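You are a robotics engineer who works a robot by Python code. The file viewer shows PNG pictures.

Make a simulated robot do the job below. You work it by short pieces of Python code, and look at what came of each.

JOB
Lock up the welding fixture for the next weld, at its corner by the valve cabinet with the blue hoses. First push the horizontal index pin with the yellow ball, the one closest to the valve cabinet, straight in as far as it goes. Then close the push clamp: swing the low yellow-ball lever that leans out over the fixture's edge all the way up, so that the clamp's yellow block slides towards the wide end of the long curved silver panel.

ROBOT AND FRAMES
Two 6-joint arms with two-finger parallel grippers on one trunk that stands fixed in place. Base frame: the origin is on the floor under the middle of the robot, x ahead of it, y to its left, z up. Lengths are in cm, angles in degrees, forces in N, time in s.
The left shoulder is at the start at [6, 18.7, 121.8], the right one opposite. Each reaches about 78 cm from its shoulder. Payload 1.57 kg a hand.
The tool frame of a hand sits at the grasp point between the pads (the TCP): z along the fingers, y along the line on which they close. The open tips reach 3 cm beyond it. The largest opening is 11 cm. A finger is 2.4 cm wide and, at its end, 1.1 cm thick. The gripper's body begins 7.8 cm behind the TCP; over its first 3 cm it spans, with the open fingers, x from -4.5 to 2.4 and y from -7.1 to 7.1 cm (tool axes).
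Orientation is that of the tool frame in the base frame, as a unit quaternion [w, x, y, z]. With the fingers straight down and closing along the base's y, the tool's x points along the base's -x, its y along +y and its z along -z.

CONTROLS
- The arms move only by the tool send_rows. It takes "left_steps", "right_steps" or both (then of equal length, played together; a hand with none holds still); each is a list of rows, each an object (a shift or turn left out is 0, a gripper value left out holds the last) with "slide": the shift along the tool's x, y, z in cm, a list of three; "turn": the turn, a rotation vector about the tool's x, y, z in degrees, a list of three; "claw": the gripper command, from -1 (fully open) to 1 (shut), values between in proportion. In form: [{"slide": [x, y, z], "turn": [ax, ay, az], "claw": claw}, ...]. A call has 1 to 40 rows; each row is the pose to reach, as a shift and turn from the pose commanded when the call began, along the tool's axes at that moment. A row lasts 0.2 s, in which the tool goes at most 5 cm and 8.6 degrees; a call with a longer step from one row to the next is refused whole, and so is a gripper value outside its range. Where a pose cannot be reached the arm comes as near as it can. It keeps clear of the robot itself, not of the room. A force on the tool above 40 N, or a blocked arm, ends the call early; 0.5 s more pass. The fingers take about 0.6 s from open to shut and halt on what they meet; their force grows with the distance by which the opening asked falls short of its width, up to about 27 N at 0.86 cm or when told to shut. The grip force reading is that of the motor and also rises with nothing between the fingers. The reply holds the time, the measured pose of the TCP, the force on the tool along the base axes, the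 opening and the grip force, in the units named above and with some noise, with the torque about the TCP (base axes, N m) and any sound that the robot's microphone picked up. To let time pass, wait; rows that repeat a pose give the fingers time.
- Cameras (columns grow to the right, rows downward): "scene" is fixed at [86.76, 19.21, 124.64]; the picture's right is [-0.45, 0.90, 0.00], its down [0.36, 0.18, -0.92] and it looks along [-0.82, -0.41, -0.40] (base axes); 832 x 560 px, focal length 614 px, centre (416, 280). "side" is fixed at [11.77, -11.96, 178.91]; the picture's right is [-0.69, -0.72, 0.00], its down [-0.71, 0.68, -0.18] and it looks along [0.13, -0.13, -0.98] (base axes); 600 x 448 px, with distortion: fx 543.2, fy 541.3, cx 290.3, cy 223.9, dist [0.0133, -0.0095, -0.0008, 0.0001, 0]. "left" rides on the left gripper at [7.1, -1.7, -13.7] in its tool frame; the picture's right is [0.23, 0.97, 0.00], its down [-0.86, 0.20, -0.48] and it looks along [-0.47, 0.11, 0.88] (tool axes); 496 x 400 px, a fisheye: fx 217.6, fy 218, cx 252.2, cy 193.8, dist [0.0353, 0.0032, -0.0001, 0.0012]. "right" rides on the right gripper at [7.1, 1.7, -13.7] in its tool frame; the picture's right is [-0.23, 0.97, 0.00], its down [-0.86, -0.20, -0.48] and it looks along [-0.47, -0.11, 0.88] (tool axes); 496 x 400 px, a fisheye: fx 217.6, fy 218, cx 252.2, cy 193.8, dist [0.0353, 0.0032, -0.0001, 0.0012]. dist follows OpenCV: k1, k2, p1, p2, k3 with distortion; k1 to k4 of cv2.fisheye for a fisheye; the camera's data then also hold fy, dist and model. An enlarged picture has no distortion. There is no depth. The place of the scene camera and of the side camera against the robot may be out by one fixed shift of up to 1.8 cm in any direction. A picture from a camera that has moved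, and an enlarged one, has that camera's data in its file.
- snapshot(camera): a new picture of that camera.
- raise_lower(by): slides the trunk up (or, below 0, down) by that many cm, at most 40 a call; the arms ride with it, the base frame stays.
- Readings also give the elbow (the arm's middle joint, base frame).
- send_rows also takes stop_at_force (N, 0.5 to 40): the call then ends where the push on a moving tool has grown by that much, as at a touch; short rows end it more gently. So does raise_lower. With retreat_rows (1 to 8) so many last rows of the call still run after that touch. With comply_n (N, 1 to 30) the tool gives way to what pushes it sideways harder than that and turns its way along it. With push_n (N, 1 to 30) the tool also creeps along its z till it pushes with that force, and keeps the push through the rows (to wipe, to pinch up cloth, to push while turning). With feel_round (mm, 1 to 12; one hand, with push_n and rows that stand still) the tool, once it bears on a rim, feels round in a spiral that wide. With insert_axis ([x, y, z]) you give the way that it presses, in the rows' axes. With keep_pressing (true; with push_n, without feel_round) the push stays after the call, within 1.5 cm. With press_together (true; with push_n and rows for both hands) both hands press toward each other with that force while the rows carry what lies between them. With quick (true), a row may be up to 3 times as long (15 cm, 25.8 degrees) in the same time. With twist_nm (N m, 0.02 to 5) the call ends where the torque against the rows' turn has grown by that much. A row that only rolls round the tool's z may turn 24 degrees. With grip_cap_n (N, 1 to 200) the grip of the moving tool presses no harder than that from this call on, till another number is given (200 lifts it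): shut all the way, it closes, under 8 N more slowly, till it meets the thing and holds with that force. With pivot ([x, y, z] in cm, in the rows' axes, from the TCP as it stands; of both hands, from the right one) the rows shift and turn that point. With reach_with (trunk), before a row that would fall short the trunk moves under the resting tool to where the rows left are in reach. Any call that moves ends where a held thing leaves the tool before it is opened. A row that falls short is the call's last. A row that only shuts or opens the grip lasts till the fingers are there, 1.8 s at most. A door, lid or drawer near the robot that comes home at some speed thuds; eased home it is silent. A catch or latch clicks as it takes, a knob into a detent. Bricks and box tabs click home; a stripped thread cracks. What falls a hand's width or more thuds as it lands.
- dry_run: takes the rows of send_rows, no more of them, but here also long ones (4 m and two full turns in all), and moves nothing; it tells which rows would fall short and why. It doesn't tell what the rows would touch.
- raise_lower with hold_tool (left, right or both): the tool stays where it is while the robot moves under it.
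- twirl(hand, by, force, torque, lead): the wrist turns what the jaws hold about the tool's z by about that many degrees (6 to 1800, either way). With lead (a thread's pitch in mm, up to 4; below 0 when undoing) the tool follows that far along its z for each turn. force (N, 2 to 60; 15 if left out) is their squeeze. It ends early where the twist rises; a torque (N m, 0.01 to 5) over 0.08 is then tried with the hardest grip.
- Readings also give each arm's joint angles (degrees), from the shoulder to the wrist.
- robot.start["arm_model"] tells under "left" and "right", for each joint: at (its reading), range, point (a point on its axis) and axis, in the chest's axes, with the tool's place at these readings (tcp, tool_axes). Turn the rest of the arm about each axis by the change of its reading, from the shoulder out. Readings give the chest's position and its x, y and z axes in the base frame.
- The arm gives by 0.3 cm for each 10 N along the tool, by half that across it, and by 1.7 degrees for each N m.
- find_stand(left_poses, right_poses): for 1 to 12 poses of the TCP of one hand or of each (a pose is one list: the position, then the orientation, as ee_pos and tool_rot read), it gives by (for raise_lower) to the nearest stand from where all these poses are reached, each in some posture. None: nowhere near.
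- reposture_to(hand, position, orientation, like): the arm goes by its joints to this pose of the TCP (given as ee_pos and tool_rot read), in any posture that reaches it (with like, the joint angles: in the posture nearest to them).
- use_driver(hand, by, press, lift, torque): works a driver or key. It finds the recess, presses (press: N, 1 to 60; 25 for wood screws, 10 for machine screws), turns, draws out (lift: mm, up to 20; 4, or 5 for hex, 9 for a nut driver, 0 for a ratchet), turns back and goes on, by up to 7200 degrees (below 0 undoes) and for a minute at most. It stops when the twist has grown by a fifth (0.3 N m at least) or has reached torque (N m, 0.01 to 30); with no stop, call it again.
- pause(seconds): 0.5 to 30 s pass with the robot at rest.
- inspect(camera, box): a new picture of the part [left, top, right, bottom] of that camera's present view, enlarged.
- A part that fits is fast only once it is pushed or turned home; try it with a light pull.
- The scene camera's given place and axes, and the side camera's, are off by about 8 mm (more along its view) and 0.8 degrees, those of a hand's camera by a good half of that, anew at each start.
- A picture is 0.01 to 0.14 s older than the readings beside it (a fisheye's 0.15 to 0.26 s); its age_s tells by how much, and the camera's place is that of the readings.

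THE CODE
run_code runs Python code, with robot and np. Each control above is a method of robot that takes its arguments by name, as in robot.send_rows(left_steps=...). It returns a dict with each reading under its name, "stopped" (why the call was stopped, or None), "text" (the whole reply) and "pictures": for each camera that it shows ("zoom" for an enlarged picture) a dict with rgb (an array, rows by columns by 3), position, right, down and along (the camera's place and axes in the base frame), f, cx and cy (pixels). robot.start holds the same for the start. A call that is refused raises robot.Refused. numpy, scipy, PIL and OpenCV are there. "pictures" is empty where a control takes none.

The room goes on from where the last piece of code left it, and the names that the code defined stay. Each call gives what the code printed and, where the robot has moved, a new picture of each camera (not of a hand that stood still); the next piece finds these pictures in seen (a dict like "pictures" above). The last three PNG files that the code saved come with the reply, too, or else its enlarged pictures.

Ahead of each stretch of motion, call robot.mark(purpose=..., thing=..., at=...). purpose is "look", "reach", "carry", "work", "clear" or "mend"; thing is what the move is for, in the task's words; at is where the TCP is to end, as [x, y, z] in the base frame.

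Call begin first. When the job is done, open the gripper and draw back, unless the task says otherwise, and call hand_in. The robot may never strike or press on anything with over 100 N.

Request:
begin()

```text
The code runs in /workdir/runs/start0.
time_s: 0.0
left_ee_pos: [40.49, -3.26, 112.99]
left_tool_rot: [0.0, 0.0, 1.0, 0.0]
left_force: [-0.2, 0.0, 0.4]
left_moment: [0.0, 0.0, -0.02]
left_opening: 11.01
left_gripper_force: 0.0
left_joint angles: [-32.2, 28.8, 0.0, 86.8, 0.0, 64.4, 32.2]
left_elbow: [20.26, 9.69, 145.13]
right_ee_pos: [6.67, -54.04, 109.2]
right_tool_rot: [-0.001, 0.0, 1.0, 0.001]
right_force: [0.4, -1.0, 0.8]
right_moment: [0.01, 0.01, 0.01]
right_opening: 11.0
right_gripper_force: 0.0
right_joint angles: [88.8, 21.7, 0.0, 108.2, 0.0, 50.0, -88.8]
right_elbow: [6.27, -32.46, 147.17]
trunk travel left (down, up): [-74.6, 24.4]
chest position: [0.09, -0.2, 121.72]
chest axes: [[1.0, 0.0, -0.0002], [0.0, 1.0, 0.0016], [0.0002, -0.0016, 1.0]]
at 0 s; pictures: scene, right, left, side
```

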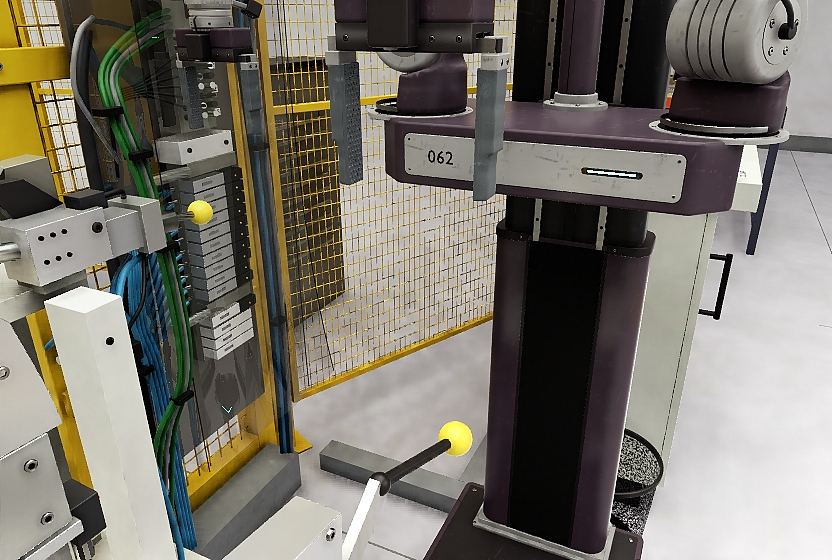

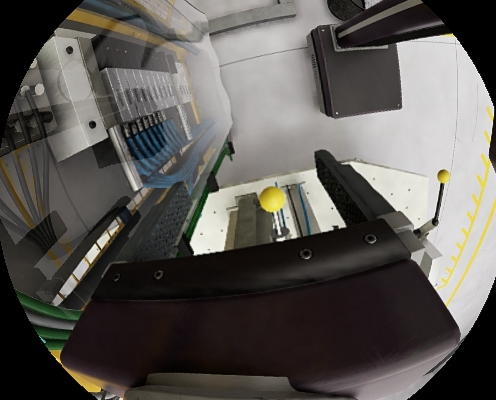

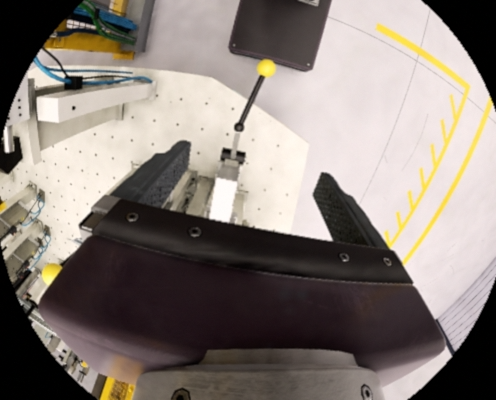

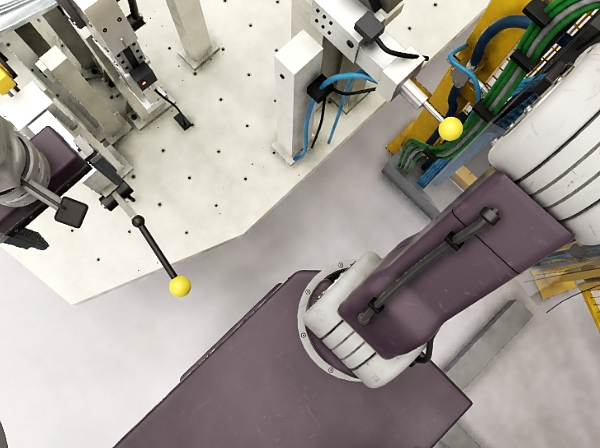

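```python
import cv2, json
from PIL import Image
S=robot.start
print(S.keys())
for k,p in S['pictures'].items():
    print(k,{a:b for a,b in p.items() if a!='rgb'})
print(S['arm_model'])
z1=robot.inspect(camera='scene',box=[0,130,260,330])
z2=robot.inspect(camera='side',box=[300,0,500,160])
z3=robot.inspect(camera='side',box=[0,60,260,320])
print(z1['text'])
```

```text
dict_keys(['stopped', 'text', 'time_s', 'left_ee_pos', 'left_tool_rot', 'left_force', 'left_moment', 'left_opening', 'left_gripper_force', 'left_joint angles', 'left_elbow', 'right_ee_pos', 'right_tool_rot', 'right_force', 'right_moment', 'right_opening', 'right_gripper_force', 'right_joint angles', 'right_elbow', 'trunk travel left (down, up)', 'chest position', 'chest axes', 'pictures', 'arm_model'])
scene {'position': array([ 86.76,  19.21, 124.64]), 'right': array([-0.4458,  0.8951,  0.    ]), 'down': array([ 0.3577,  0.1782, -0.9167]), 'along': array([-0.8205, -0.4087, -0.3996]), 'f': 614.0, 'cx': 416.0, 'cy': 280.0, 'age_s': 0.088}
right {'position': array([ -0.43, -52.5 , 122.74]), 'right': array([0.2268, 0.974 , 0.0016]), 'down': array([ 0.8559, -0.2001,  0.4769]), 'along': array([ 0.4647, -0.1068, -0.879 ]), 'f': 217.6, 'cx': 252.2, 'cy': 193.8, 'fy': 218.0, 'dist': array([ 0.0353,  0.0032, -0.0001,  0.0012]), 'model': 'fisheye', 'age_s': 0.215}
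left {'position': array([ 33.28,  -4.8 , 126.61]), 'right': array([-0.2279,  0.9737,  0.0013]), 'down': array([0.8547, 0.1995, 0.4793]), 'along': array([ 0.4665,  0.1104, -0.8776]), 'f': 217.6, 'cx': 252.2, 'cy': 193.8, 'fy': 218.0, 'dist': array([ 0.0353,  0.0032, -0.0001,  0.0012]), 'model': 'fisheye', 'age_s': 0.237}
side {'position': array([ 11.77, -11.96, 178.91]), 'right': array([-0.6908, -0.723 ,  0.    ]), 'down': array([-0.7107,  0.6791, -0.1838]), 'along': array([ 0.1329, -0.127 , -0.983 ]), 'f': 543.2, 'cx': 290.3, 'cy': 223.9, 'fy': 541.3, 'dist': array([ 0.0133, -0.0095, -0.0008,  0.0001,  0.    ]), 'model': 'radial', 'age_s': 0.087}
{'left': {'at': [-32.25, 28.76, 0.0, 86.78, 0.03, 64.44, 32.23], 'range': [[-129.0, 129.0], [-18.0, 155.0], [0.0, 0.0], [2.0, 147.0], [-164.0, 164.0], [-55.0, 115.0], [-172.0, 172.0]], 'point': [[5.98, 18.92, -10.0], [5.98, 18.93, 0.0], [9.46, 16.74, 7.52], [20.07, 10.07, 23.46], [27.43, 5.43, 23.01], [40.47, -2.81, 15.66], [40.47, -2.82, 8.66]], 'axis': [[-0.0002, 0.0016, 1.0], [0.5336, 0.8458, -0.0012], [0.0, 0.0, 0.0], [0.5336, 0.8458, -0.0012], [-0.7632, 0.4821, 0.4302], [0.5334, 0.8459, -0.0017], [-0.0003, 0.0022, 1.0]], 'slides': [False, False, False, False, False, False, False], 'tcp': [40.48, -2.86, -8.64], 'tool_axes': [[-1.0, 0.0001, -0.0003], [0.0001, 1.0, -0.0022], [0.0003, -0.0022, -1.0]]}, 'right': {'at': [88.8, 21.68, 0.0, 108.25, -0.01, 50.03, -88.8], 'range': [[-129.0, 129.0], [-18.0, 155.0], [0.0, 0.0], [2.0, 147.0], [-164.0, 164.0], [-55.0, 115.0], [-172.0, 172.0]], 'point': [[5.98, -18.56, -9.94], [5.98, -18.54, 0.06], [6.04, -21.7, 8.03], [6.26, -32.16, 25.4], [6.43, -40.47, 22.81], [6.71, -53.59, 11.86], [6.71, -53.6, 4.86]], 'axis': [[0.0002, -0.0016, -1.0], [0.9998, 0.0209, 0.0002], [0.0, 0.0, 0.0], [0.9998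, 0.0209, 0.0002], [0.0161, -0.7677, -0.6406], [0.9998, 0.021, 0.0], [0.0001, -0.0022, -1.0]], 'slides': [False, False, False, False, False, False, False], 'tcp': [6.71, -53.64, -12.44], 'tool_axes': [[-1.0, -0.0001, -0.0001], [-0.0001, 1.0, -0.0022], [0.0001, -0.0022, -1.0]]}}
2.80 times; it has an f, cx and cy of its own
at 0 s; pictures: 002_zoom.png, 003_zoom.png, 004_zoom.png
```

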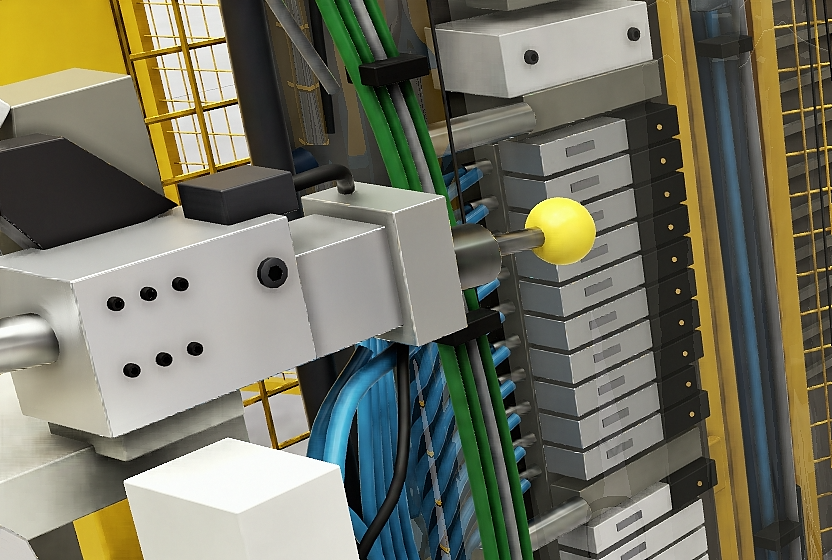

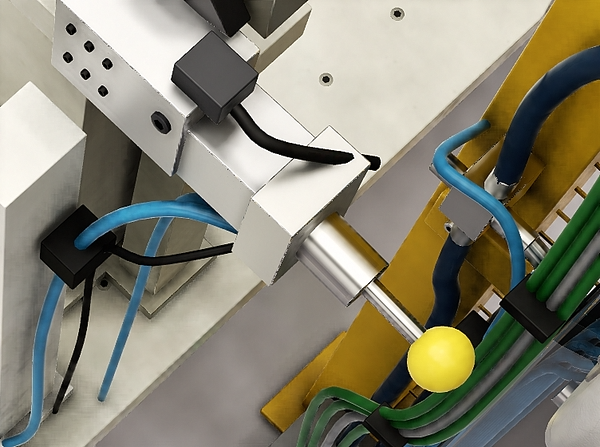

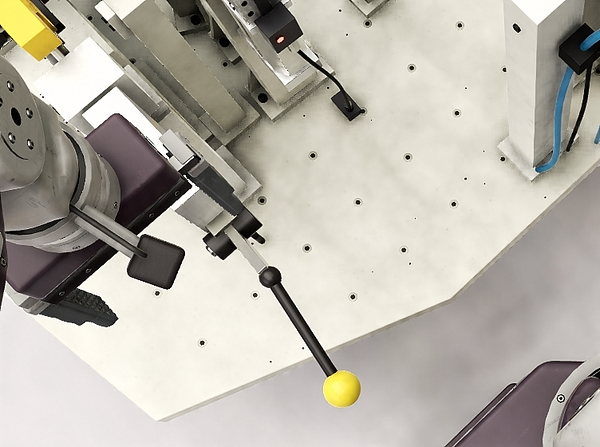

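```python
from scipy.spatial.transform import Rotation as Rot
np.set_printoptions(precision=2,suppress=True)
def ray(p,u,v):
    K=np.array([[p['f'],0,p['cx']],[0,p.get('fy',p['f']),p['cy']],[0,0,1.]])
    pt=np.array([[[u,v]]],float)
    m=p.get('model')
    if m=='fisheye': x,y=cv2.fisheye.undistortPoints(pt,K,np.array(p['dist'],float))[0,0]
    elif m=='radial': x,y=cv2.undistortPoints(pt,K,np.array(p['dist'],float))[0,0]
    else: x,y=(u-p['cx'])/K[0,0],(v-p['cy'])/K[1,1]
    d=x*p['right']+y*p['down']+p['along']
    return np.array(p['position'],float),d/np.linalg.norm(d)
def proj(p,X):
    X=np.atleast_2d(np.array(X,float))-p['position']
    c=np.stack([X@p['right'],X@p['down'],X@p['along']],1)
    K=np.array([[p['f'],0,p['cx']],[0,p.get('fy',p['f']),p['cy']],[0,0,1.]])
    m=p.get('model')
    if m=='fisheye': return cv2.fisheye.projectPoints(c[None],np.zeros(3),np.zeros(3),K,np.array(p['dist'],float))[0][0]
    D=np.array(p['dist'],float) if m=='radial' else np.zeros(5)
    return cv2.projectPoints(c,np.zeros(3),np.zeros(3),K,D)[0][:,0]
def tri(*obs):
    A=np.zeros((3,3));b=np.zeros(3);rs=[]
    for p,u,v in obs:
        o,d=ray(p,u,v);M=np.eye(3)-np.outer(d,d);A+=M;b+=M@o;rs.append((o,M))
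    X=np.linalg.solve(A,b)
    return X,np.array([np.linalg.norm(M@(X-o)) for o,M in rs])
P=S['pictures']
def ball(p,u,v,r):
    im=p['rgb'];h=cv2.cvtColor(im,cv2.COLOR_RGB2HSV)
    m=((h[...,0]>22)&(h[...,0]<36)&(h[...,1]>80)&(h[...,2]>150)).astype(np.uint8)
    yy,xx=np.mgrid[:m.shape[0],:m.shape[1]];m[(xx-u)**2+(yy-v)**2>r*r]=0
    cs,_=cv2.findContours(m,cv2.RETR_EXTERNAL,cv2.CHAIN_APPROX_NONE)
    c=max(cs,key=cv2.contourArea);(x,y),rr=cv2.minEnclosingCircle(c);return x,y,rr
pb={'scene':ball(P['scene'],200,212,16),'side':ball(P['side'],450,128,15),'right':ball(P['right'],272,199,17)}
lb={'scene':ball(P['scene'],455,438,22),'side':ball(P['side'],180,286,15),'left':ball(P['left'],266,68,13),'right':ball(P['right'],443,176,10)}
print(pb,lb)
for B in (pb,lb):
    X,r=tri(*[(P[k],*B[k][:2]) for k in B]);print(X,r,[round(2*B[k][2]*np.linalg.norm(X-P[k]['position'])/P[k]['f'],2) for k in B])
    ks=list(B)
    for i in range(len(ks)):
        for j in range(i):
            print(ks[i],ks[j],*tri((P[ks[i]],*B[ks[i]][:2]),(P[ks[j]],*B[ks[j]][:2])))
z4=robot.inspect(camera='scene',box=[260,400,500,560])
z5=robot.inspect(camera='left',box=[170,50,320,230])
z6=robot.inspect(camera='right',box=[200,150,340,260])
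```

```text
{'scene': (199.61764526367188, 212.14706420898438, 12.799118041992188), 'side': (450.27142333984375, 128.72857666015625, 12.424918174743652), 'right': (271.6053771972656, 198.94393920898438, 13.208062171936035)} {'scene': (454.80780029296875, 437.8994445800781, 17.60700225830078), 'side': (179.66455078125, 285.7911376953125, 11.008925437927246), 'left': (266.0, 68.0, 9.486932754516602), 'right': (443.0, 176.0, 6.708303928375244)}
[ 16.7  -53.47  94.53] [1.2  0.73 0.63] [np.float64(4.39), np.float64(4.31), np.float64(4.01)]
side scene [ 17.14 -53.26  94.98] [0.9 0.9]
right scene [ 16.57 -53.91  94.75] [0.86 0.86]
right side [ 16.7  -53.31  93.27] [0.04 0.04]
[30.32 -2.73 77.97] [0.91 0.96 1.08 0.2 ] [np.float64(4.38), np.float64(4.18), np.float64(4.25), np.float64(4.54)]
side scene [31.26 -2.66 78.23] [0.55 0.55]
left scene [29.43 -3.27 76.8 ] [0.68 0.68]
left side [29.79 -2.9  84.91] [0.1 0.1]
right scene [30.43 -3.08 77.82] [0.54 0.54]
right side [30.95 -1.92 77.24] [0.32 0.32]
right left [29.56 -2.93 78.44] [0.35 0.35]
at 0 s; pictures: 005_zoom.png, 006_zoom.png, 007_zoom.png
```

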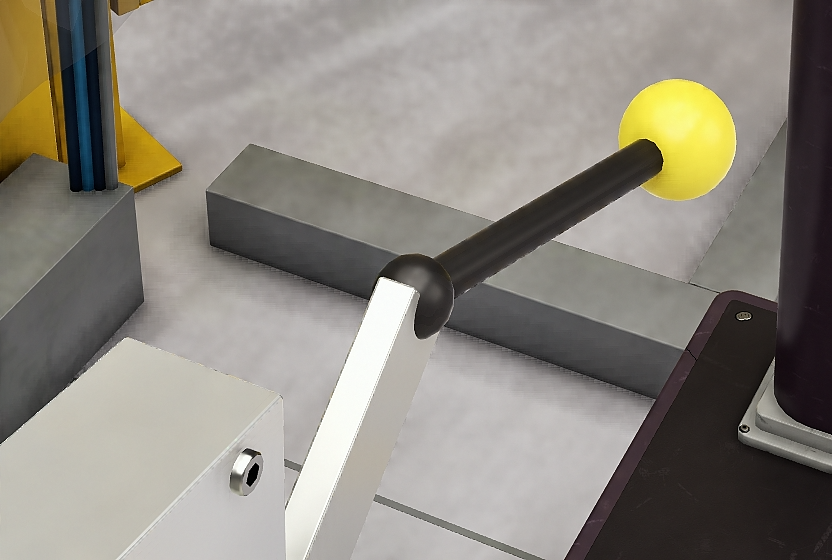

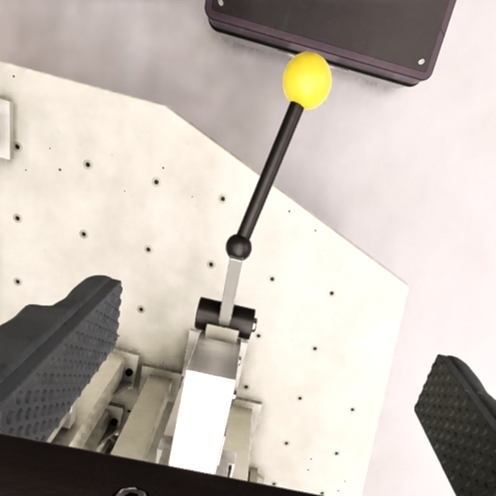

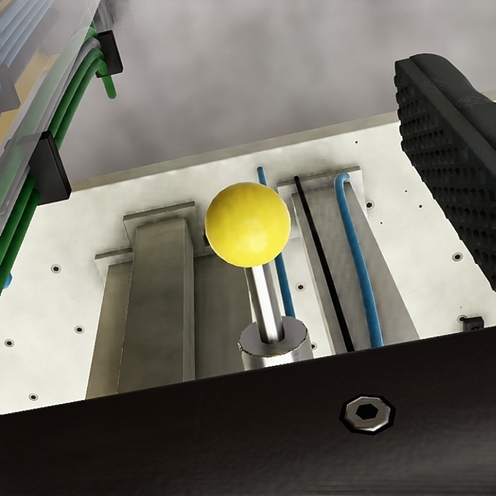

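```python
Z=lambda z:z['pictures']['zoom']
z7=robot.inspect(camera='side',box=[70,150,170,240])
z8=robot.inspect(camera='left',box=[195,110,275,190])
z9=robot.inspect(camera='right',box=[380,160,480,280])
```

```text
at 0 s; pictures: 008_zoom.png, 009_zoom.png, 010_zoom.png
```

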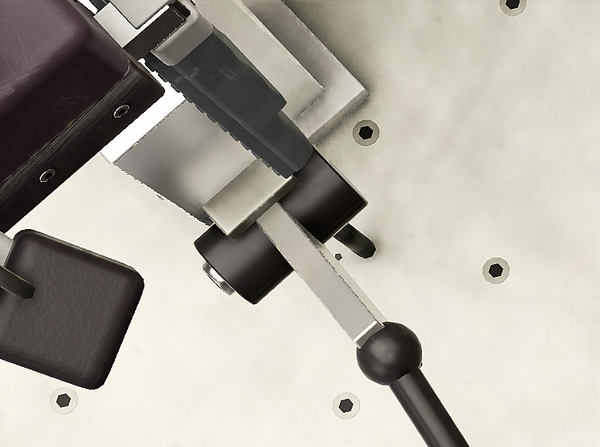

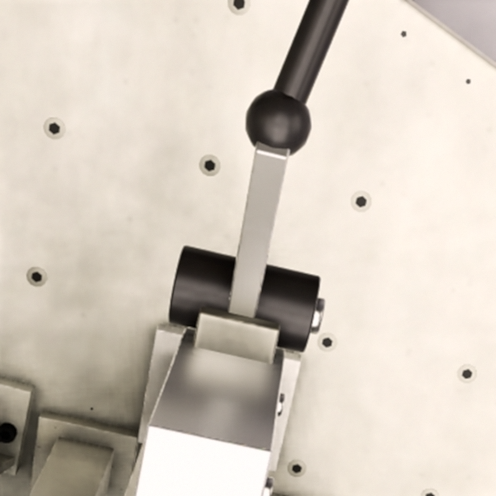

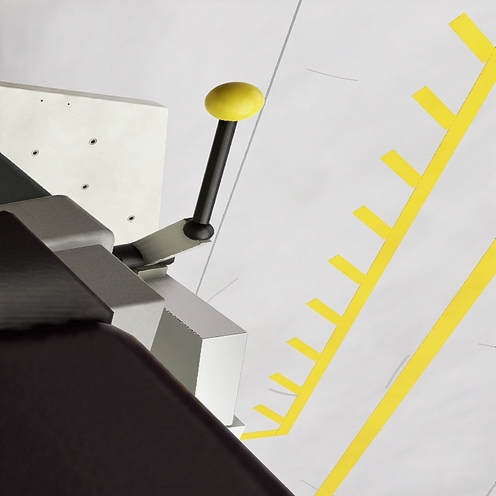

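```python
E,r=tri((Z(z7),389,353),(Z(z8),279,121),(Z(z4),416,294),(Z(z9),199,231));print('elbow',E,r)
print('elbow hands',*tri((Z(z8),279,121),(Z(z9),199,231)))
print('ball hands',*tri((Z(z5),307,81),(Z(z9),234,101)))
print('hub',*tri((Z(z7),280,225),(Z(z8),246,297),(Z(z9),125,262)))
print('hub hands',*tri((Z(z8),246,297),(Z(z9),125,262)))
def onplane(p,u,v,ax,val):
    o,d=ray(p,u,v);return o+d*(val-o[ax])/d[ax]
for uv in [(678,139),(416,294),(398,283),(313,559),(330,559)]:
    print(uv,onplane(Z(z4),*uv,1,-3.3))
for uv in [(234,101),(199,231),(125,262)]:
    print('r',uv,onplane(Z(z9),*uv,1,-3.0))
print('pin')
for uv in [(441,359),(368,286),(322,239),(300,224),(333,126),(370,164),(233,251),(269,287)]:
    print(uv,onplane(Z(z2),*uv,2,94))
for uv in [(561,230),(498,245),(456,256),(50,340),(0,347)]:
    print(uv,onplane(Z(z1),*uv,2,94.75))
for uv in [(248,224),(273,336)]:
    print(uv,onplane(Z(z6),*uv,2,94))
for uv in [(186,117),(68,0),(251,195),(333,126),(288,236),(370,164)]:
    print('top',uv,onplane(Z(z2),*uv,2,98))
```

```text
elbow [43.96 -5.27 81.  ] [0.81 1.29 0.9  0.32]
elbow hands [42.86 -5.6  81.88] [0.49 0.49]
ball hands [29.61 -2.81 78.52] [0.33 0.33]
hub [52.97 -5.37 74.92] [0.97 1.52 1.24]
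hub hands [52.22 -6.05 75.45] [1.24 1.24]
(678, 139) [30.9  -3.3  77.67]
(416, 294) [48.93 -3.3  85.29]
(398, 283) [49.82 -3.3  86.36]
(313, 559) [54.33 -3.3  81.18]
(330, 559) [53.58 -3.3  80.44]
r (234, 101) [29.87 -3.   78.49]
r (199, 231) [45.96 -3.   79.43]
r (125, 262) [57.61 -3.   71.88]
pin
(441, 359) [ 16.6  -52.97  94.  ]
(368, 286) [ 22.73 -53.16  94.  ]
(322, 239) [ 26.7  -53.33  94.  ]
(300, 224) [ 28.28 -53.07  94.  ]
(333, 126) [ 31.34 -59.09  94.  ]
(370, 164) [ 28.07 -58.91  94.  ]
(233, 251) [ 29.84 -48.94  94.  ]
(269, 287) [ 26.76 -48.86  94.  ]
(561, 230) [ 16.27 -55.22  94.75]
(498, 245) [ 20.01 -56.32  94.75]
(456, 256) [ 22.53 -56.89  94.75]
(50, 340) [ 40.87 -64.31  94.75]
(0, 347) [ 42.54 -65.55  94.75]
(248, 224) [ 16.37 -53.19  94.  ]
(273, 336) [ 23.04 -53.16  94.  ]
top (186, 117) [ 36.69 -51.12  98.  ]
top (68, 0) [ 46.77 -51.39  98.  ]
top (251, 195) [ 30.69 -50.38  98.  ]
top (333, 126) [ 30.42 -56.87  98.  ]
top (288, 236) [ 27.46 -50.11  98.  ]
top (370, 164) [ 27.3 -56.7  98. ]
at 0 s; pictures: none, as the robot has not moved
```

```python
z10=robot.inspect(camera='side',box=[0,0,200,200])
z11=robot.inspect(camera='left',box=[0,30,200,230])
z12=robot.inspect(camera='scene',box=[0,260,420,560])
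```

```text
at 0 s; pictures: 011_zoom.png, 012_zoom.png, 013_zoom.png
```

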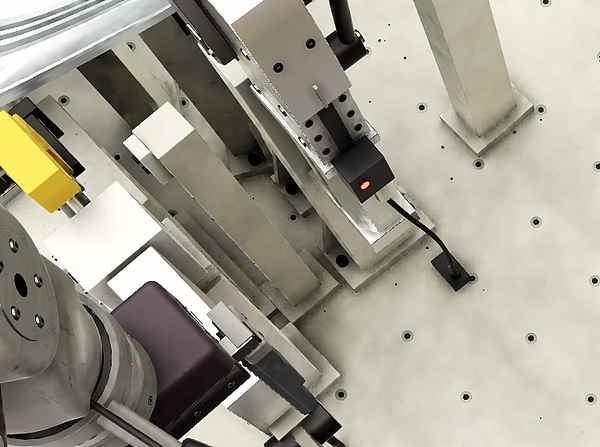

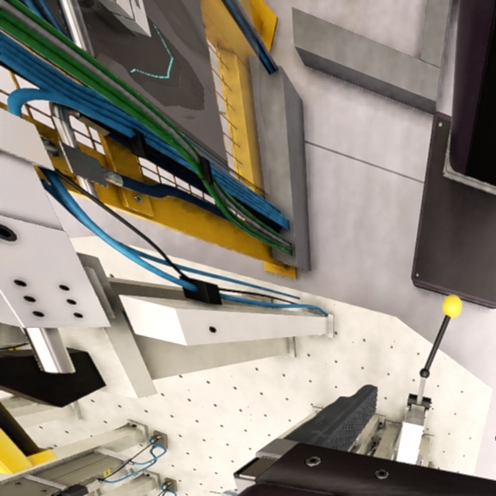

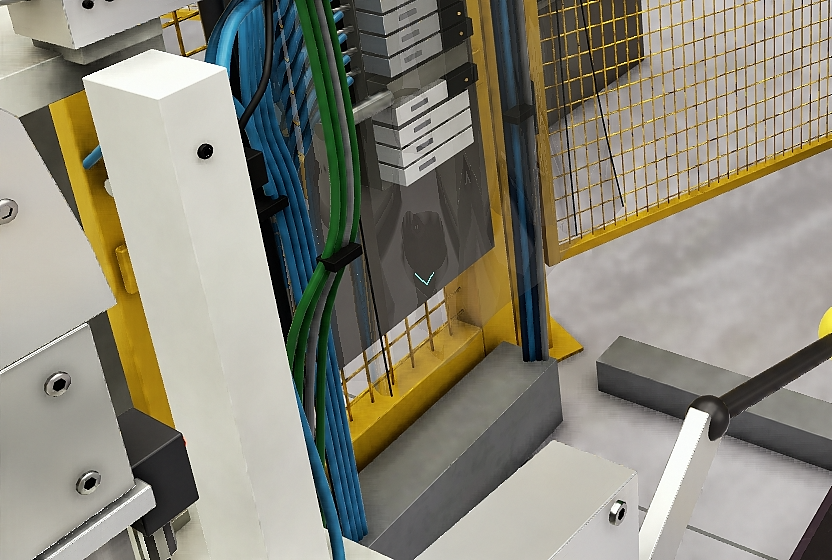

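```python
from scipy.optimize import least_squares
obs={ # name: [(cam, pic, u, v)]
'pinball':[('scene',Z(z1),561,230.5),('side',Z(z2),441,359),('right',Z(z6),248,224)],
'levball':[('scene',Z(z4),678,139.5),('side',Z(z3),341.5,389),('left',Z(z5),307,81),('right',Z(z9),234,101)],
'elbow':[('side',Z(z7),389,353),('left',Z(z8),279,121),('scene',Z(z4),416,295),('right',Z(z9),199,231)],
'postbolt':[('scene',Z(z12),205,151),('left',Z(z11),212,329),('side',Z(z3),516,28)],
'bigbolt':[('scene',Z(z1),272,272),('side',Z(z2),161,122),('left',Z(z11),5,233)],
'h1':[('scene',Z(z1),115,303),('side',Z(z2),71,29),('left',Z(z11),34,313)],
'h3':[('scene',Z(z1),180,283),('side',Z(z2),107,66),('left',Z(z11),21,283)],
'h4':[('scene',Z(z1),131,370),('side',Z(z2),68,57),('left',Z(z11),77,316)],
'h6':[('scene',Z(z1),194,348),('side',Z(z2),103,91),('left',Z(z11),65,287)],
'pc1':[('side',Z(z3),160,420),('left',Z(z5),408,286),('right',Z(z9),168,107)],
'pc2':[('side',Z(z3),451,297),('left',Z(z5),165,105)],
'hubbolt':[('side',Z(z7),215,279),('left',Z(z8),321,316)],
'b1':[('side',Z(z7),496,271),('left',Z(z8),54,128)],
'b2':[('side',Z(z7),366,132),('left',Z(z8),37,277)],
'b3':[('side',Z(z7),346,406),('left',Z(z8),210,165)],
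'collar':[('side',Z(z2),368,285),('right',Z(z6),273,336),('scene',Z(z1),490,249)],
}
for n,o in obs.items(): print(n,*tri(*[(p,u,v) for c,p,u,v in o]))
z13=robot.inspect(camera='scene',box=[310,20,530,210])
z14=robot.inspect(camera='scene',box=[160,0,290,150])
z15=robot.inspect(camera='left',box=[130,50,320,200])
```

```text
pinball [ 16.68 -53.4   94.57] [1.12 0.64 0.6 ]
levball [30.33 -2.62 77.95] [0.94 0.83 1.04 0.21]
elbow [43.97 -5.27 80.98] [0.81 1.3  0.91 0.33]
postbolt [ 44.06 -42.1   87.72] [1.36 1.65 1.03]
bigbolt [ 36.76 -50.24  98.61] [1.46 0.84 1.62]
h1 [ 44.16 -50.37  99.49] [1.38 1.   1.61]
h3 [ 41.17 -50.23  99.4 ] [1.49 0.92 1.61]
h4 [ 44.26 -50.34  96.45] [1.37 0.94 1.55]
h6 [ 41.2  -50.29  96.37] [1.48 0.95 1.7 ]
pc1 [50.42 21.95 46.58] [0.93 0.85 0.11]
pc2 [ 34.06 -18.21  54.82] [0.63 0.63]
hubbolt [ 41.61  -3.93 103.98] [0.5 0.5]
b1 [ 40.6  -10.28  94.33] [0.78 0.78]
b2 [ 44.34 -10.03  97.98] [0.39 0.39]
b3 [ 37.2   -5.36 106.03] [1.34 1.34]
collar [ 22.62 -53.17  95.24] [0.51 0.46 0.78]
at 0 s; pictures: 014_zoom.png, 015_zoom.png, 016_zoom.png
```

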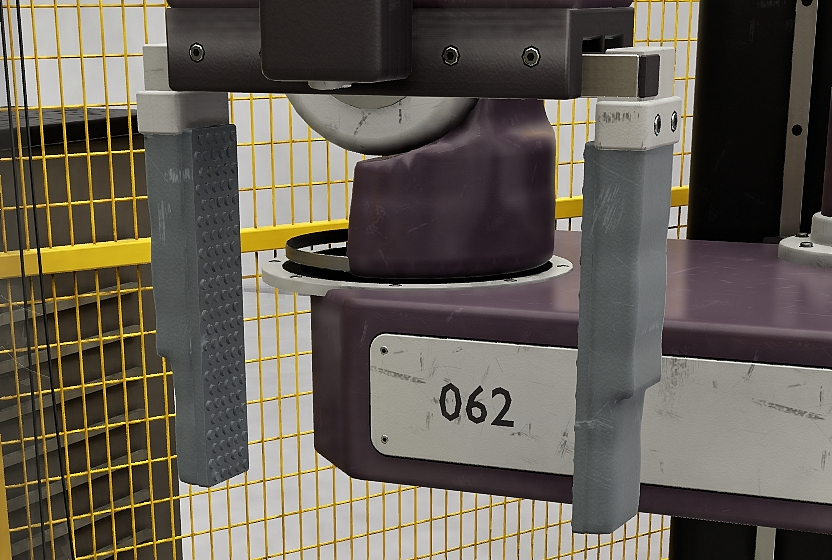

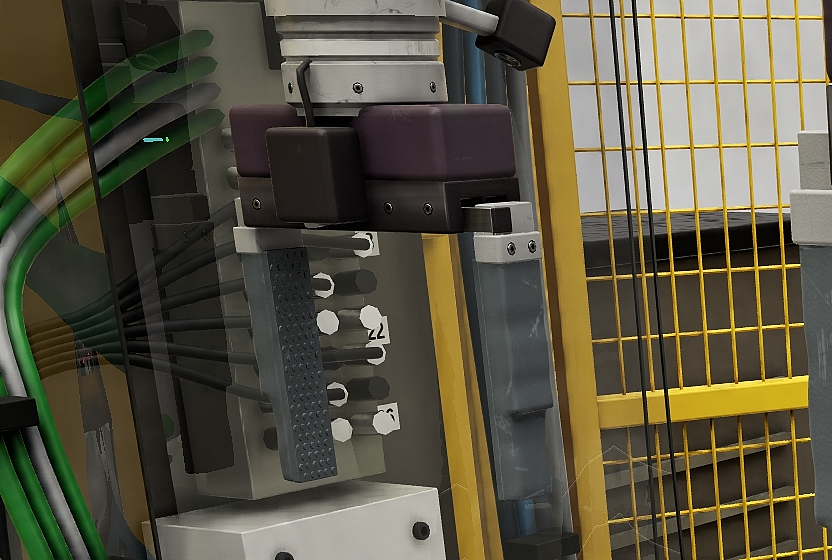

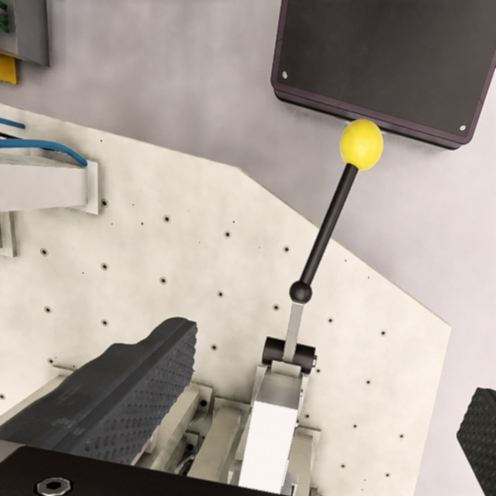

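```python
for k in ['b1','b2','b3']: obs.pop(k,None)
known=[('scene',Z(z13),228,479,[40.49,-8.76,109.99]),('scene',Z(z13),573,532,[41.6,2.24,109.99]),
       ('scene',Z(z14),318,479,[6.67,-59.54,106.2]),('scene',Z(z14),497,498,[7.8,-48.54,106.2])]
cams=['scene','side','left','right']
def adj(p,q):
    R=Rot.from_rotvec(np.radians(q[3:6])).as_matrix();n=dict(p)
    n['position']=p['position']+q[:3]
    for a in('right','down','along'):n[a]=R@p[a]
    return n
def angres(p,u,v,X):
    o,d=ray(p,u,v);e=X-o;e/=np.linalg.norm(e);return np.degrees(np.cross(d,e))
def BA(obs,known,cams):
    names=list(obs);nc=len(cams)
    x0=np.r_[np.zeros(6*nc),np.concatenate([tri(*[(p,u,v) for c,p,u,v in obs[n]])[0] for n in names])]
    def f(x):
        Q={c:x[6*i:6*i+6] for i,c in enumerate(cams)};r=[]
        for c in cams:
            s=(1.0,0.5) if c in('scene','side') else (0.3,0.3)
            r+=list(Q[c][:3]/s[0])+list(Q[c][3:]/s[1])
        for i,n in enumerate(names):
            X=x[6*nc+3*i:6*nc+3*i+3]
            for c,p,u,v in obs[n]: r+=list(angres(adj(p,Q[c]),u,v,X)/(0.05 if c in('scene','side') else 0.12))
        for c,p,u,v,X in known: r+=list(angres(adj(p,Q[c]),u,v,np.array(X,float))/0.15)
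        return np.array(r)
    s=least_squares(f,x0,loss='soft_l1')
    Q={c:s.x[6*i:6*i+6] for i,c in enumerate(cams)}
    C=np.sqrt(np.diag(np.linalg.inv(s.jac.T@s.jac)))
    for c in cams:print(c,Q[c])
    out={}
    for i,n in enumerate(names):
        X=s.x[6*nc+3*i:6*nc+3*i+3];out[n]=X
        print(n,X,'+-',C[6*nc+3*i:6*nc+3*i+3],[round(float(np.linalg.norm(angres(adj(p,Q[c]),u,v,X))),2) for c,p,u,v in obs[n]])
    print([round(float(np.linalg.norm(angres(adj(p,Q[c]),u,v,np.array(X,float)))),2) for c,p,u,v,X in known])
    return Q,out
Q,PT=BA(obs,known,cams)
A=lambda c,z:adj(Z(z),Q[c])
print('hub',*tri((A('side',z7),280,225),(A('left',z8),246,297),(A('right',z9),125,262)))
ye=PT['elbow'][1]
for uv in [(416,294),(398,283),(313,559)]:print(uv,onplane(A('scene',z4),*uv,1,ye))
for uv in [(415,290),(302,559),(437,335),(338,559)]:print(uv,onplane(A('scene',z4),*uv,1,ye+0.6))
for uv in [(199,231),(125,256),(133,243),(148,265),(184,219),(210,240)]:print('r',uv,onplane(A('right',z9),*uv,1,ye-0.6))
```

```text
scene [-1.55 -0.78 -1.63 -0.11  0.54 -0.75]
side [-0.67 -0.74 -0.35  0.02  0.32 -0.18]
left [ 0.43 -0.12  0.15 -0.25 -0.17  0.21]
right [-0.18  0.12 -0.59 -0.18  0.18 -0.13]
pinball [ 15.32 -53.18  94.66] +- [0.29 0.27 0.21] [0.02, 0.02, 0.03]
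levball [29.8  -2.93 77.55] +- [0.34 0.27 0.28] [0.03, 0.05, 0.03, 0.05]
elbow [43.38 -5.58 80.64] +- [0.35 0.25 0.26] [0.02, 0.07, 0.02, 0.07]
postbolt [ 43.19 -41.93  87.87] +- [0.32 0.27 0.24] [0.01, 0.09, 0.02]
bigbolt [ 35.89 -50.09  98.63] +- [0.29 0.27 0.22] [0.02, 0.01, 0.13]
h1 [ 43.24 -50.08  99.5 ] +- [0.3  0.28 0.24] [0.02, 0.01, 0.18]
h3 [ 40.27 -50.    99.43] +- [0.3  0.28 0.23] [0.04, 0.04, 0.04]
h4 [ 43.3  -50.06  96.53] +- [0.31 0.28 0.24] [0.02, 0.02, 0.13]
h6 [ 40.31 -50.07  96.46] +- [0.3  0.28 0.23] [0.02, 0.01, 0.1]
pc1 [50.27 21.68 45.39] +- [0.57 0.56 0.91] [0.02, 0.11, 0.05]
pc2 [ 34.56 -19.93  45.69] +- [0.45 0.37 1.52] [0.02, 0.08]
hubbolt [51.34 -2.41 77.19] +- [1.14 0.36 2.88] [0.02, 0.05]
collar [ 21.23 -53.1   95.23] +- [0.3  0.27 0.22] [0.06, 0.05, 0.24]
[0.05, 0.17, 0.11, 0.06]
hub [52.82 -5.8  74.08] [0.51 0.52 0.99]
(416, 294) [43.35 -5.58 80.64]
(398, 283) [44.34 -5.58 81.82]
(313, 559) [49.31 -5.58 76.29]
(415, 290) [44.45 -4.98 81.88]
(302, 559) [50.72 -4.98 77.96]
(437, 335) [43.25 -4.98 79.3 ]
(338, 559) [49.   -4.98 76.27]
r (199, 231) [42.87 -6.18 81.25]
r (125, 256) [52.97 -6.18 73.88]
r (133, 243) [50.25 -6.18 74.47]
r (148, 265) [51.62 -6.18 77.07]
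r (184, 219) [42.62 -6.18 79.43]
r (210, 240) [43.06 -6.18 82.53]
at 0 s; pictures: none, as the robot has not moved
```

```python
print('clip',*tri((A('side',z2),530,313),(A('scene',z1),470,328),(A('right',z6),50,168)))
print('clip lo',*tri((A('side',z2),388,430),(A('scene',z12),340,256),(A('right',z6),108,52)))
Ps={c:adj(P[c],Q[c]) for c in cams}
for a in [(107,112),(140,155)]:
    for b in [(538,14),(520,62)]:
        print(a,b,*tri((Ps['scene'],*a),(Ps['side'],*b)))
print('body corner',*tri((A('scene',z4),281,393),(A('left',z5),236,378),(A('side',z7),101,154),(A('right',z9),246,333)))
print('body corner2',*tri((A('scene',z4),127,338),(A('left',z5),188,372),(A('right',z9),203,338)))
print('pin block corner',*tri((A('scene',z1),443,196),(A('side',z2),296,236)))
print('pin block corner',*tri((A('scene',z1),391,213),(A('side',z2),254,196)))
def Rq(q): return Rot.from_quat([q[1],q[2],q[3],q[0]])
def mkrows(p0,R0,poses):
    rows=[]
    for p,R,c in poses:
        d={'slide':[float(v) for v in R0.inv().apply(np.array(p,float)-p0)],'turn':[float(v) for v in np.degrees((R0.inv()*R).as_rotvec())]}
        if c is not None:d['claw']=float(c)
        rows.append(d)
    return rows
RD=Rq([0,0,1,0])
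p0=np.array(S['right_ee_pos']);R0=Rq(S['right_tool_rot'])
p1=np.array([10.6,-53.2,95.7])
def bez(pts,t):
    pts=[np.array(p,float) for p in pts]
    while len(pts)>1: pts=[a*(1-t)+b*t for a,b in zip(pts[:-1],pts[1:])]
    return pts[0]
ss=lambda t:t*t*(3-2*t)
N=9
app=[(bez([p0,[7.2,-53.3,97.0],p1],ss(i/N)),RD,min(1,-1+2*i/3)) for i in range(1,N+1)]
rows=mkrows(p0,R0,app+[([20,-53.2,95.7],RD,1)])
print(robot.dry_run(right_steps=rows)['text'])
z16=robot.inspect(camera='right',box=[0,100,260,400])
z17=robot.inspect(camera='side',box=[390,0,600,200])
```

```text
clip [ 13.95 -63.28  86.76] [0.14 0.06 0.12]
clip lo [ 16.13 -63.41  57.42] [0.17 0.11 0.12]
(107, 112) (538, 14) [ 17.73 -67.11 109.53] [0.17 0.17]
(107, 112) (520, 62) [ 16.91 -63.56 108.41] [3.33 3.33]
(140, 155) (538, 14) [ 16.11 -67.83 104.15] [3.22 3.22]
(140, 155) (520, 62) [ 15.01 -64.71 102.58] [0.17 0.17]
body corner [53.47 -3.46 86.51] [0.04 0.3  0.38 0.07]
body corner2 [53.47 -7.69 86.45] [0.09 0.1  0.14]
pin block corner [ 25.57 -50.28  99.57] [0.04 0.04]
pin block corner [ 28.84 -50.28  99.55] [0.01 0.01]
every row is in reach
at 0 s; pictures: scene, side, 018_zoom.png, 019_zoom.png
```

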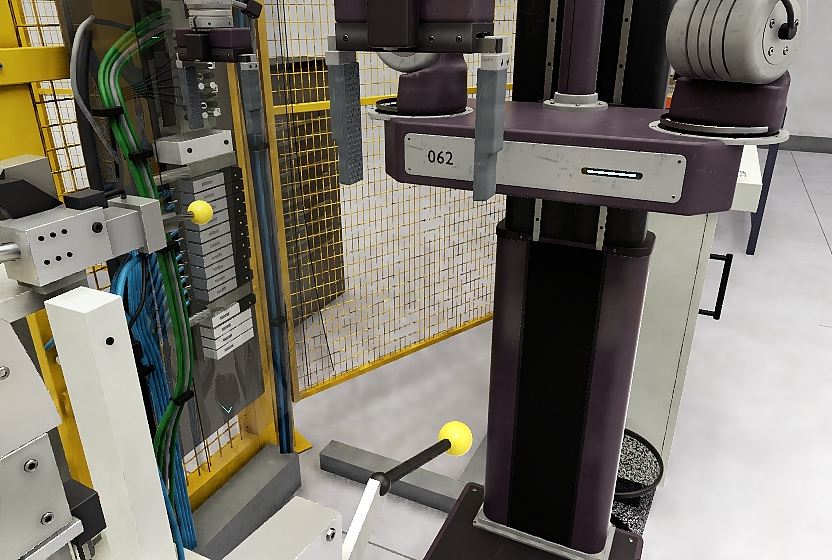

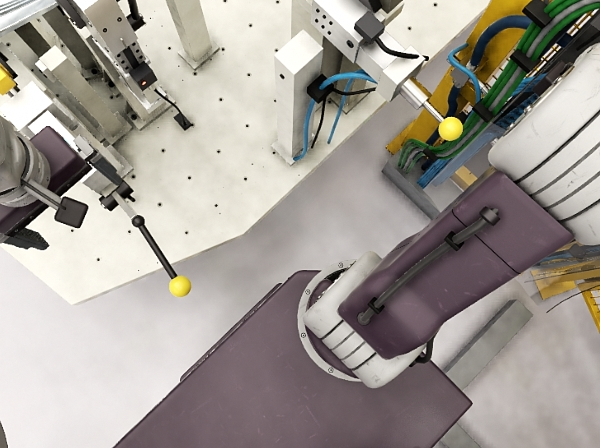

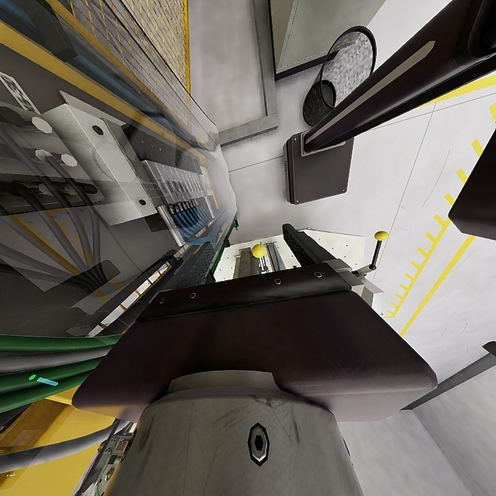

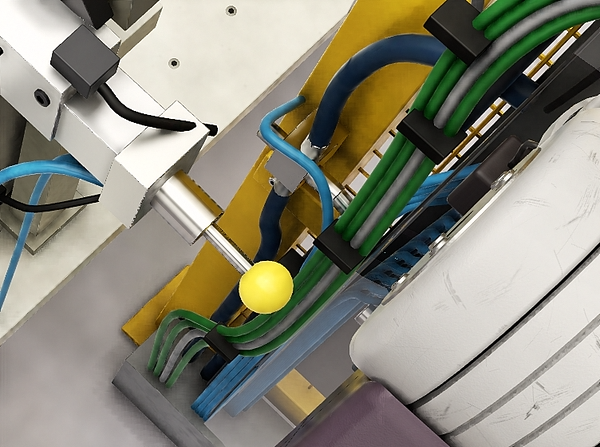

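```python
p1=np.array([10.9,-53.2,96.0])
app=[(bez([p0,[7.4,-53.3,97.5],p1],ss(i/N)),RD,min(1,-1+2*i/3)) for i in range(1,N+1)]
robot.mark(purpose='reach',thing='index pin with the yellow ball closest to the valve cabinet',at=[float(v) for v in p1])
r=robot.send_rows(right_steps=mkrows(p0,R0,app))
print(r['text'])
za=robot.inspect(camera='scene',box=[0,130,280,320])
zb=robot.inspect(camera='side',box=[340,20,540,180])
```

```text
time_s: 2.8
left_ee_pos: [40.49, -3.29, 112.94]
left_tool_rot: [0.0, 0.0, 1.0, 0.0]
left_force: [-0.3, -1.0, -0.1]
left_moment: [0.02, 0.0, 0.0]
left_opening: 11.01
left_gripper_force: 0.1
left_joint angles: [-32.3, 28.8, 0.0, 86.8, 0.0, 64.4, 32.3]
left_elbow: [20.26, 9.69, 145.13]
right_ee_pos: [11.02, -53.07, 96.11]
right_tool_rot: [-0.001, 0.0, 1.0, 0.0]
right_force: [-0.1, -0.1, -0.6]
right_moment: [-0.01, 0.03, -0.01]
right_opening: 0.0
right_gripper_force: 13.8
right_joint angles: [81.8, 39.4, 0.0, 115.1, 0.1, 25.4, -81.9]
right_elbow: [8.98, -38.98, 141.94]
right joints allow a turn about the tool's z of: [250.0, -90.0]
trunk travel left (down, up): [-74.6, 24.4]
chest position: [0.11, -0.22, 121.72]
chest axes: [[1.0, 0.0, -0.0003], [0.0, 1.0, 0.0018], [0.0003, -0.0018, 1.0]]
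at 3 s; pictures: scene, right, side, 022_zoom.png, 023_zoom.png
```

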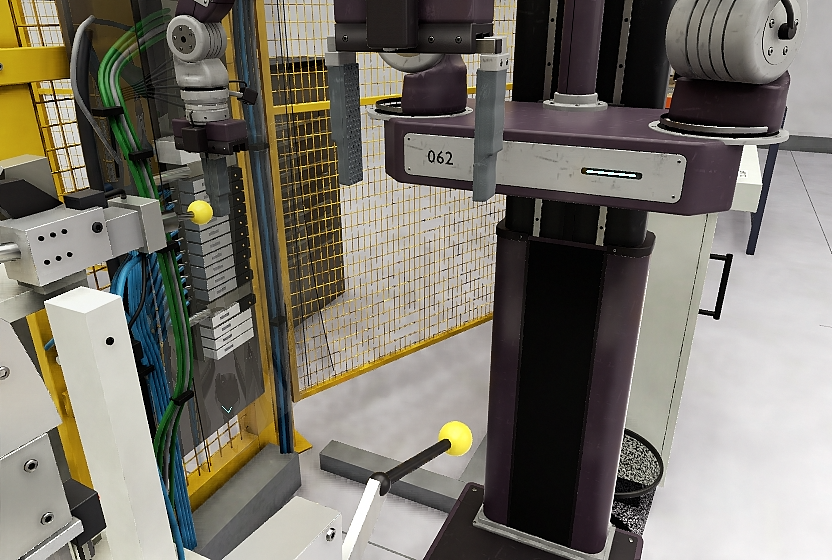

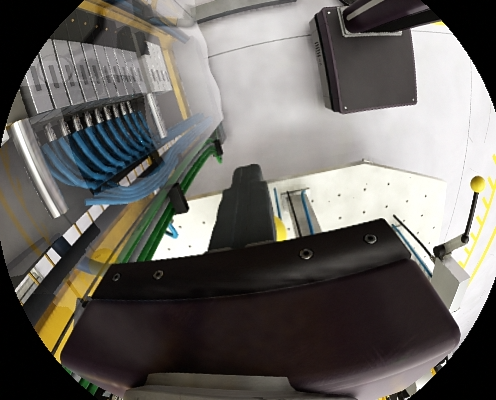

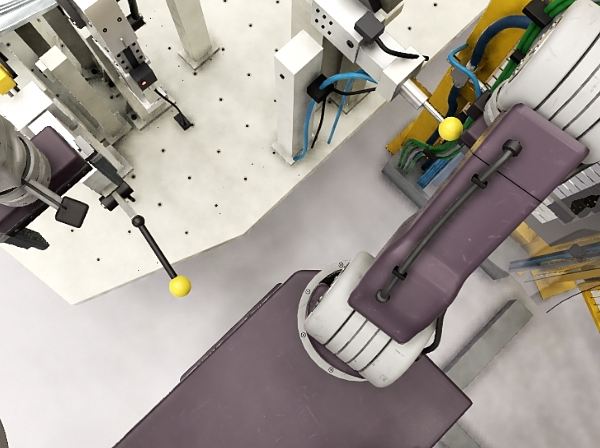

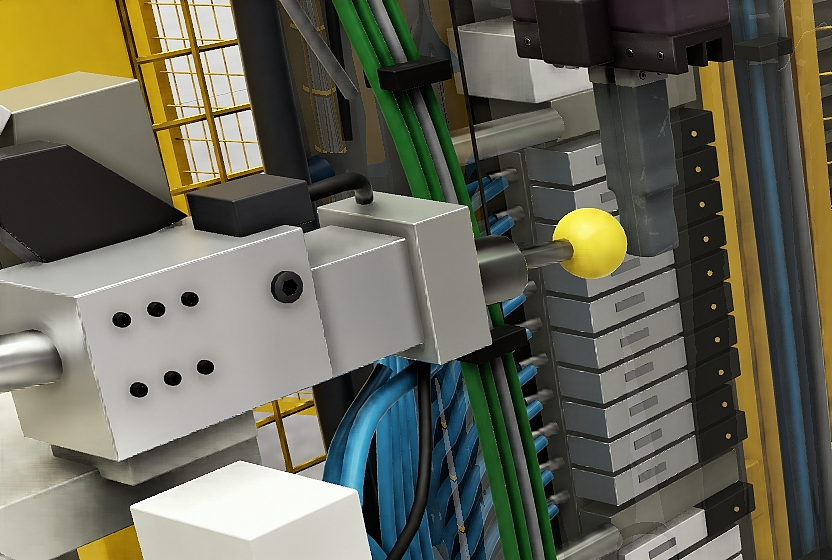

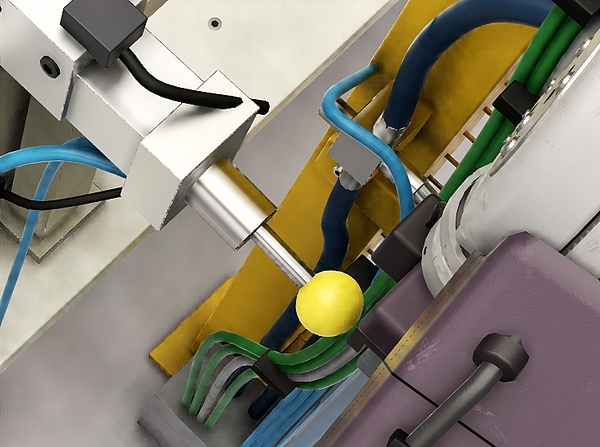

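```python
zc=robot.inspect(camera='right',box=[200,150,320,260])
zd=robot.inspect(camera='right',box=[425,170,492,290])
pc=A('right',zc)
im=pc['rgb'].copy()
c=PT['pinball']
o=pc['position'];d=(c-o)/np.linalg.norm(c-o);a=np.cross(d,[0,0,1]);a/=np.linalg.norm(a);b=np.cross(d,a)
for t in np.linspace(0,2*np.pi,60):
    u,v=proj(pc,c+2.02*(a*np.cos(t)+b*np.sin(t)))[0];cv2.circle(im,(int(u),int(v)),1,(255,0,0),-1)
Image.fromarray(im).save('a.png');Image.fromarray(Z(zd)['rgb']).resize((992,992)).save('b.png')
print(proj(A('scene',za),[[11.02,-53.07,93.11],[12.2,-53.07,94.66]]))
print('ball dia',2*35.5*np.linalg.norm(c-A('scene',za)['position'])/Z(za)['f'])
```

```text
[[651.72 249.21]
 [633.44 227.87]]
ball dia 4.080248168598508
at 3 s; pictures: a.png, b.png
```

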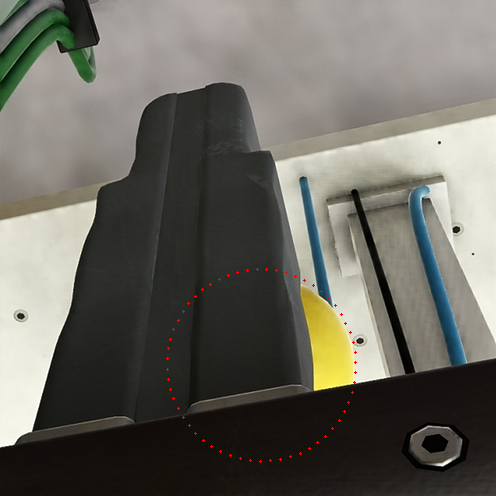

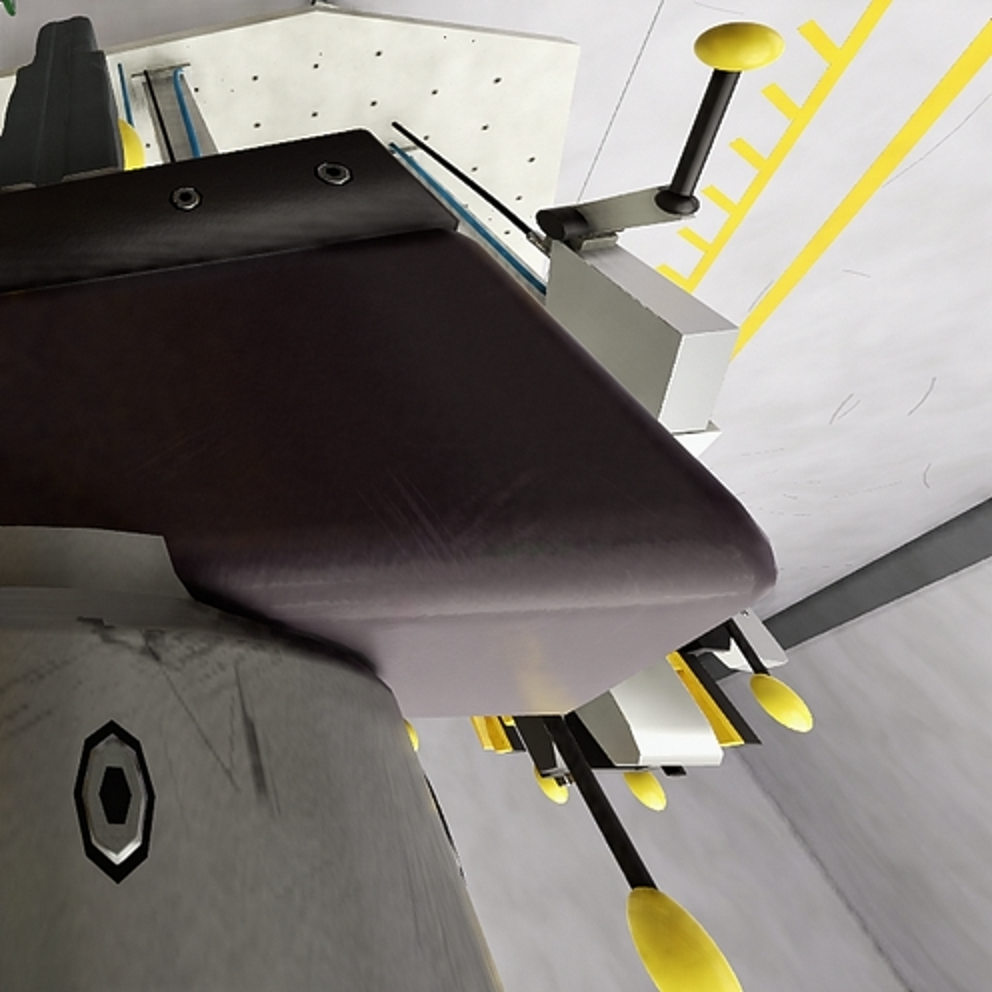

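```python
pr=np.array(r['right_ee_pos'])
poses=[]
x=pr[0]
for i in range(1,37):
    x+=0.4 if i<=3 else 0.25
    k=min(1,i/3)
    poses.append(([x,pr[1]-0.1*k,pr[2]-0.2*k],RD,None))
robot.mark(purpose='work',thing='index pin with the yellow ball: push straight in to its stop',at=[17.0,-53.2,95.9])
r=robot.send_rows(right_steps=mkrows(pr,RD,poses),stop_at_force=18)
print(r['text'])
za=robot.inspect(camera='scene',box=[0,130,280,320])
zl=robot.inspect(camera='left',box=[0,30,200,230])
```

```text
time_s: 7.6
left_ee_pos: [40.41, -3.2, 113.06]
left_tool_rot: [0.001, 0.0, 1.0, 0.0]
left_force: [0.2, -0.4, 0.0]
left_moment: [-0.01, 0.01, 0.01]
left_opening: 11.01
left_gripper_force: 0.0
left_joint angles: [-32.2, 28.8, 0.0, 86.8, 0.0, 64.4, 32.2]
left_elbow: [20.26, 9.69, 145.13]
right_ee_pos: [15.61, -53.17, 95.74]
right_tool_rot: [-0.004, 0.001, 1.0, 0.003]
right_force: [-8.8, -1.6, -1.1]
right_moment: [0.0, 0.12, -0.01]
right_opening: 0.0
right_gripper_force: 14.0
right_joint angles: [74.0, 41.1, 0.0, 111.9, -0.8, 27.3, -73.1]
right_elbow: [11.97, -39.34, 141.02]
right joints allow a turn about the tool's z of: [240.0, -100.0]
trunk travel left (down, up): [-74.5, 24.5]
chest position: [0.01, -0.23, 121.69]
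chest axes: [[1.0, 0.0002, 0.0014], [-0.0002, 1.0, 0.0021], [-0.0014, -0.0021, 1.0]]
heard: click
stopped in row 21 (right hand): the force on the tool changed by as much as was asked; the commanded pose now lies on the row's line, as far along as the tool got
at 8 s; pictures: scene, right, side, 028_zoom.png, 029_zoom.png
```

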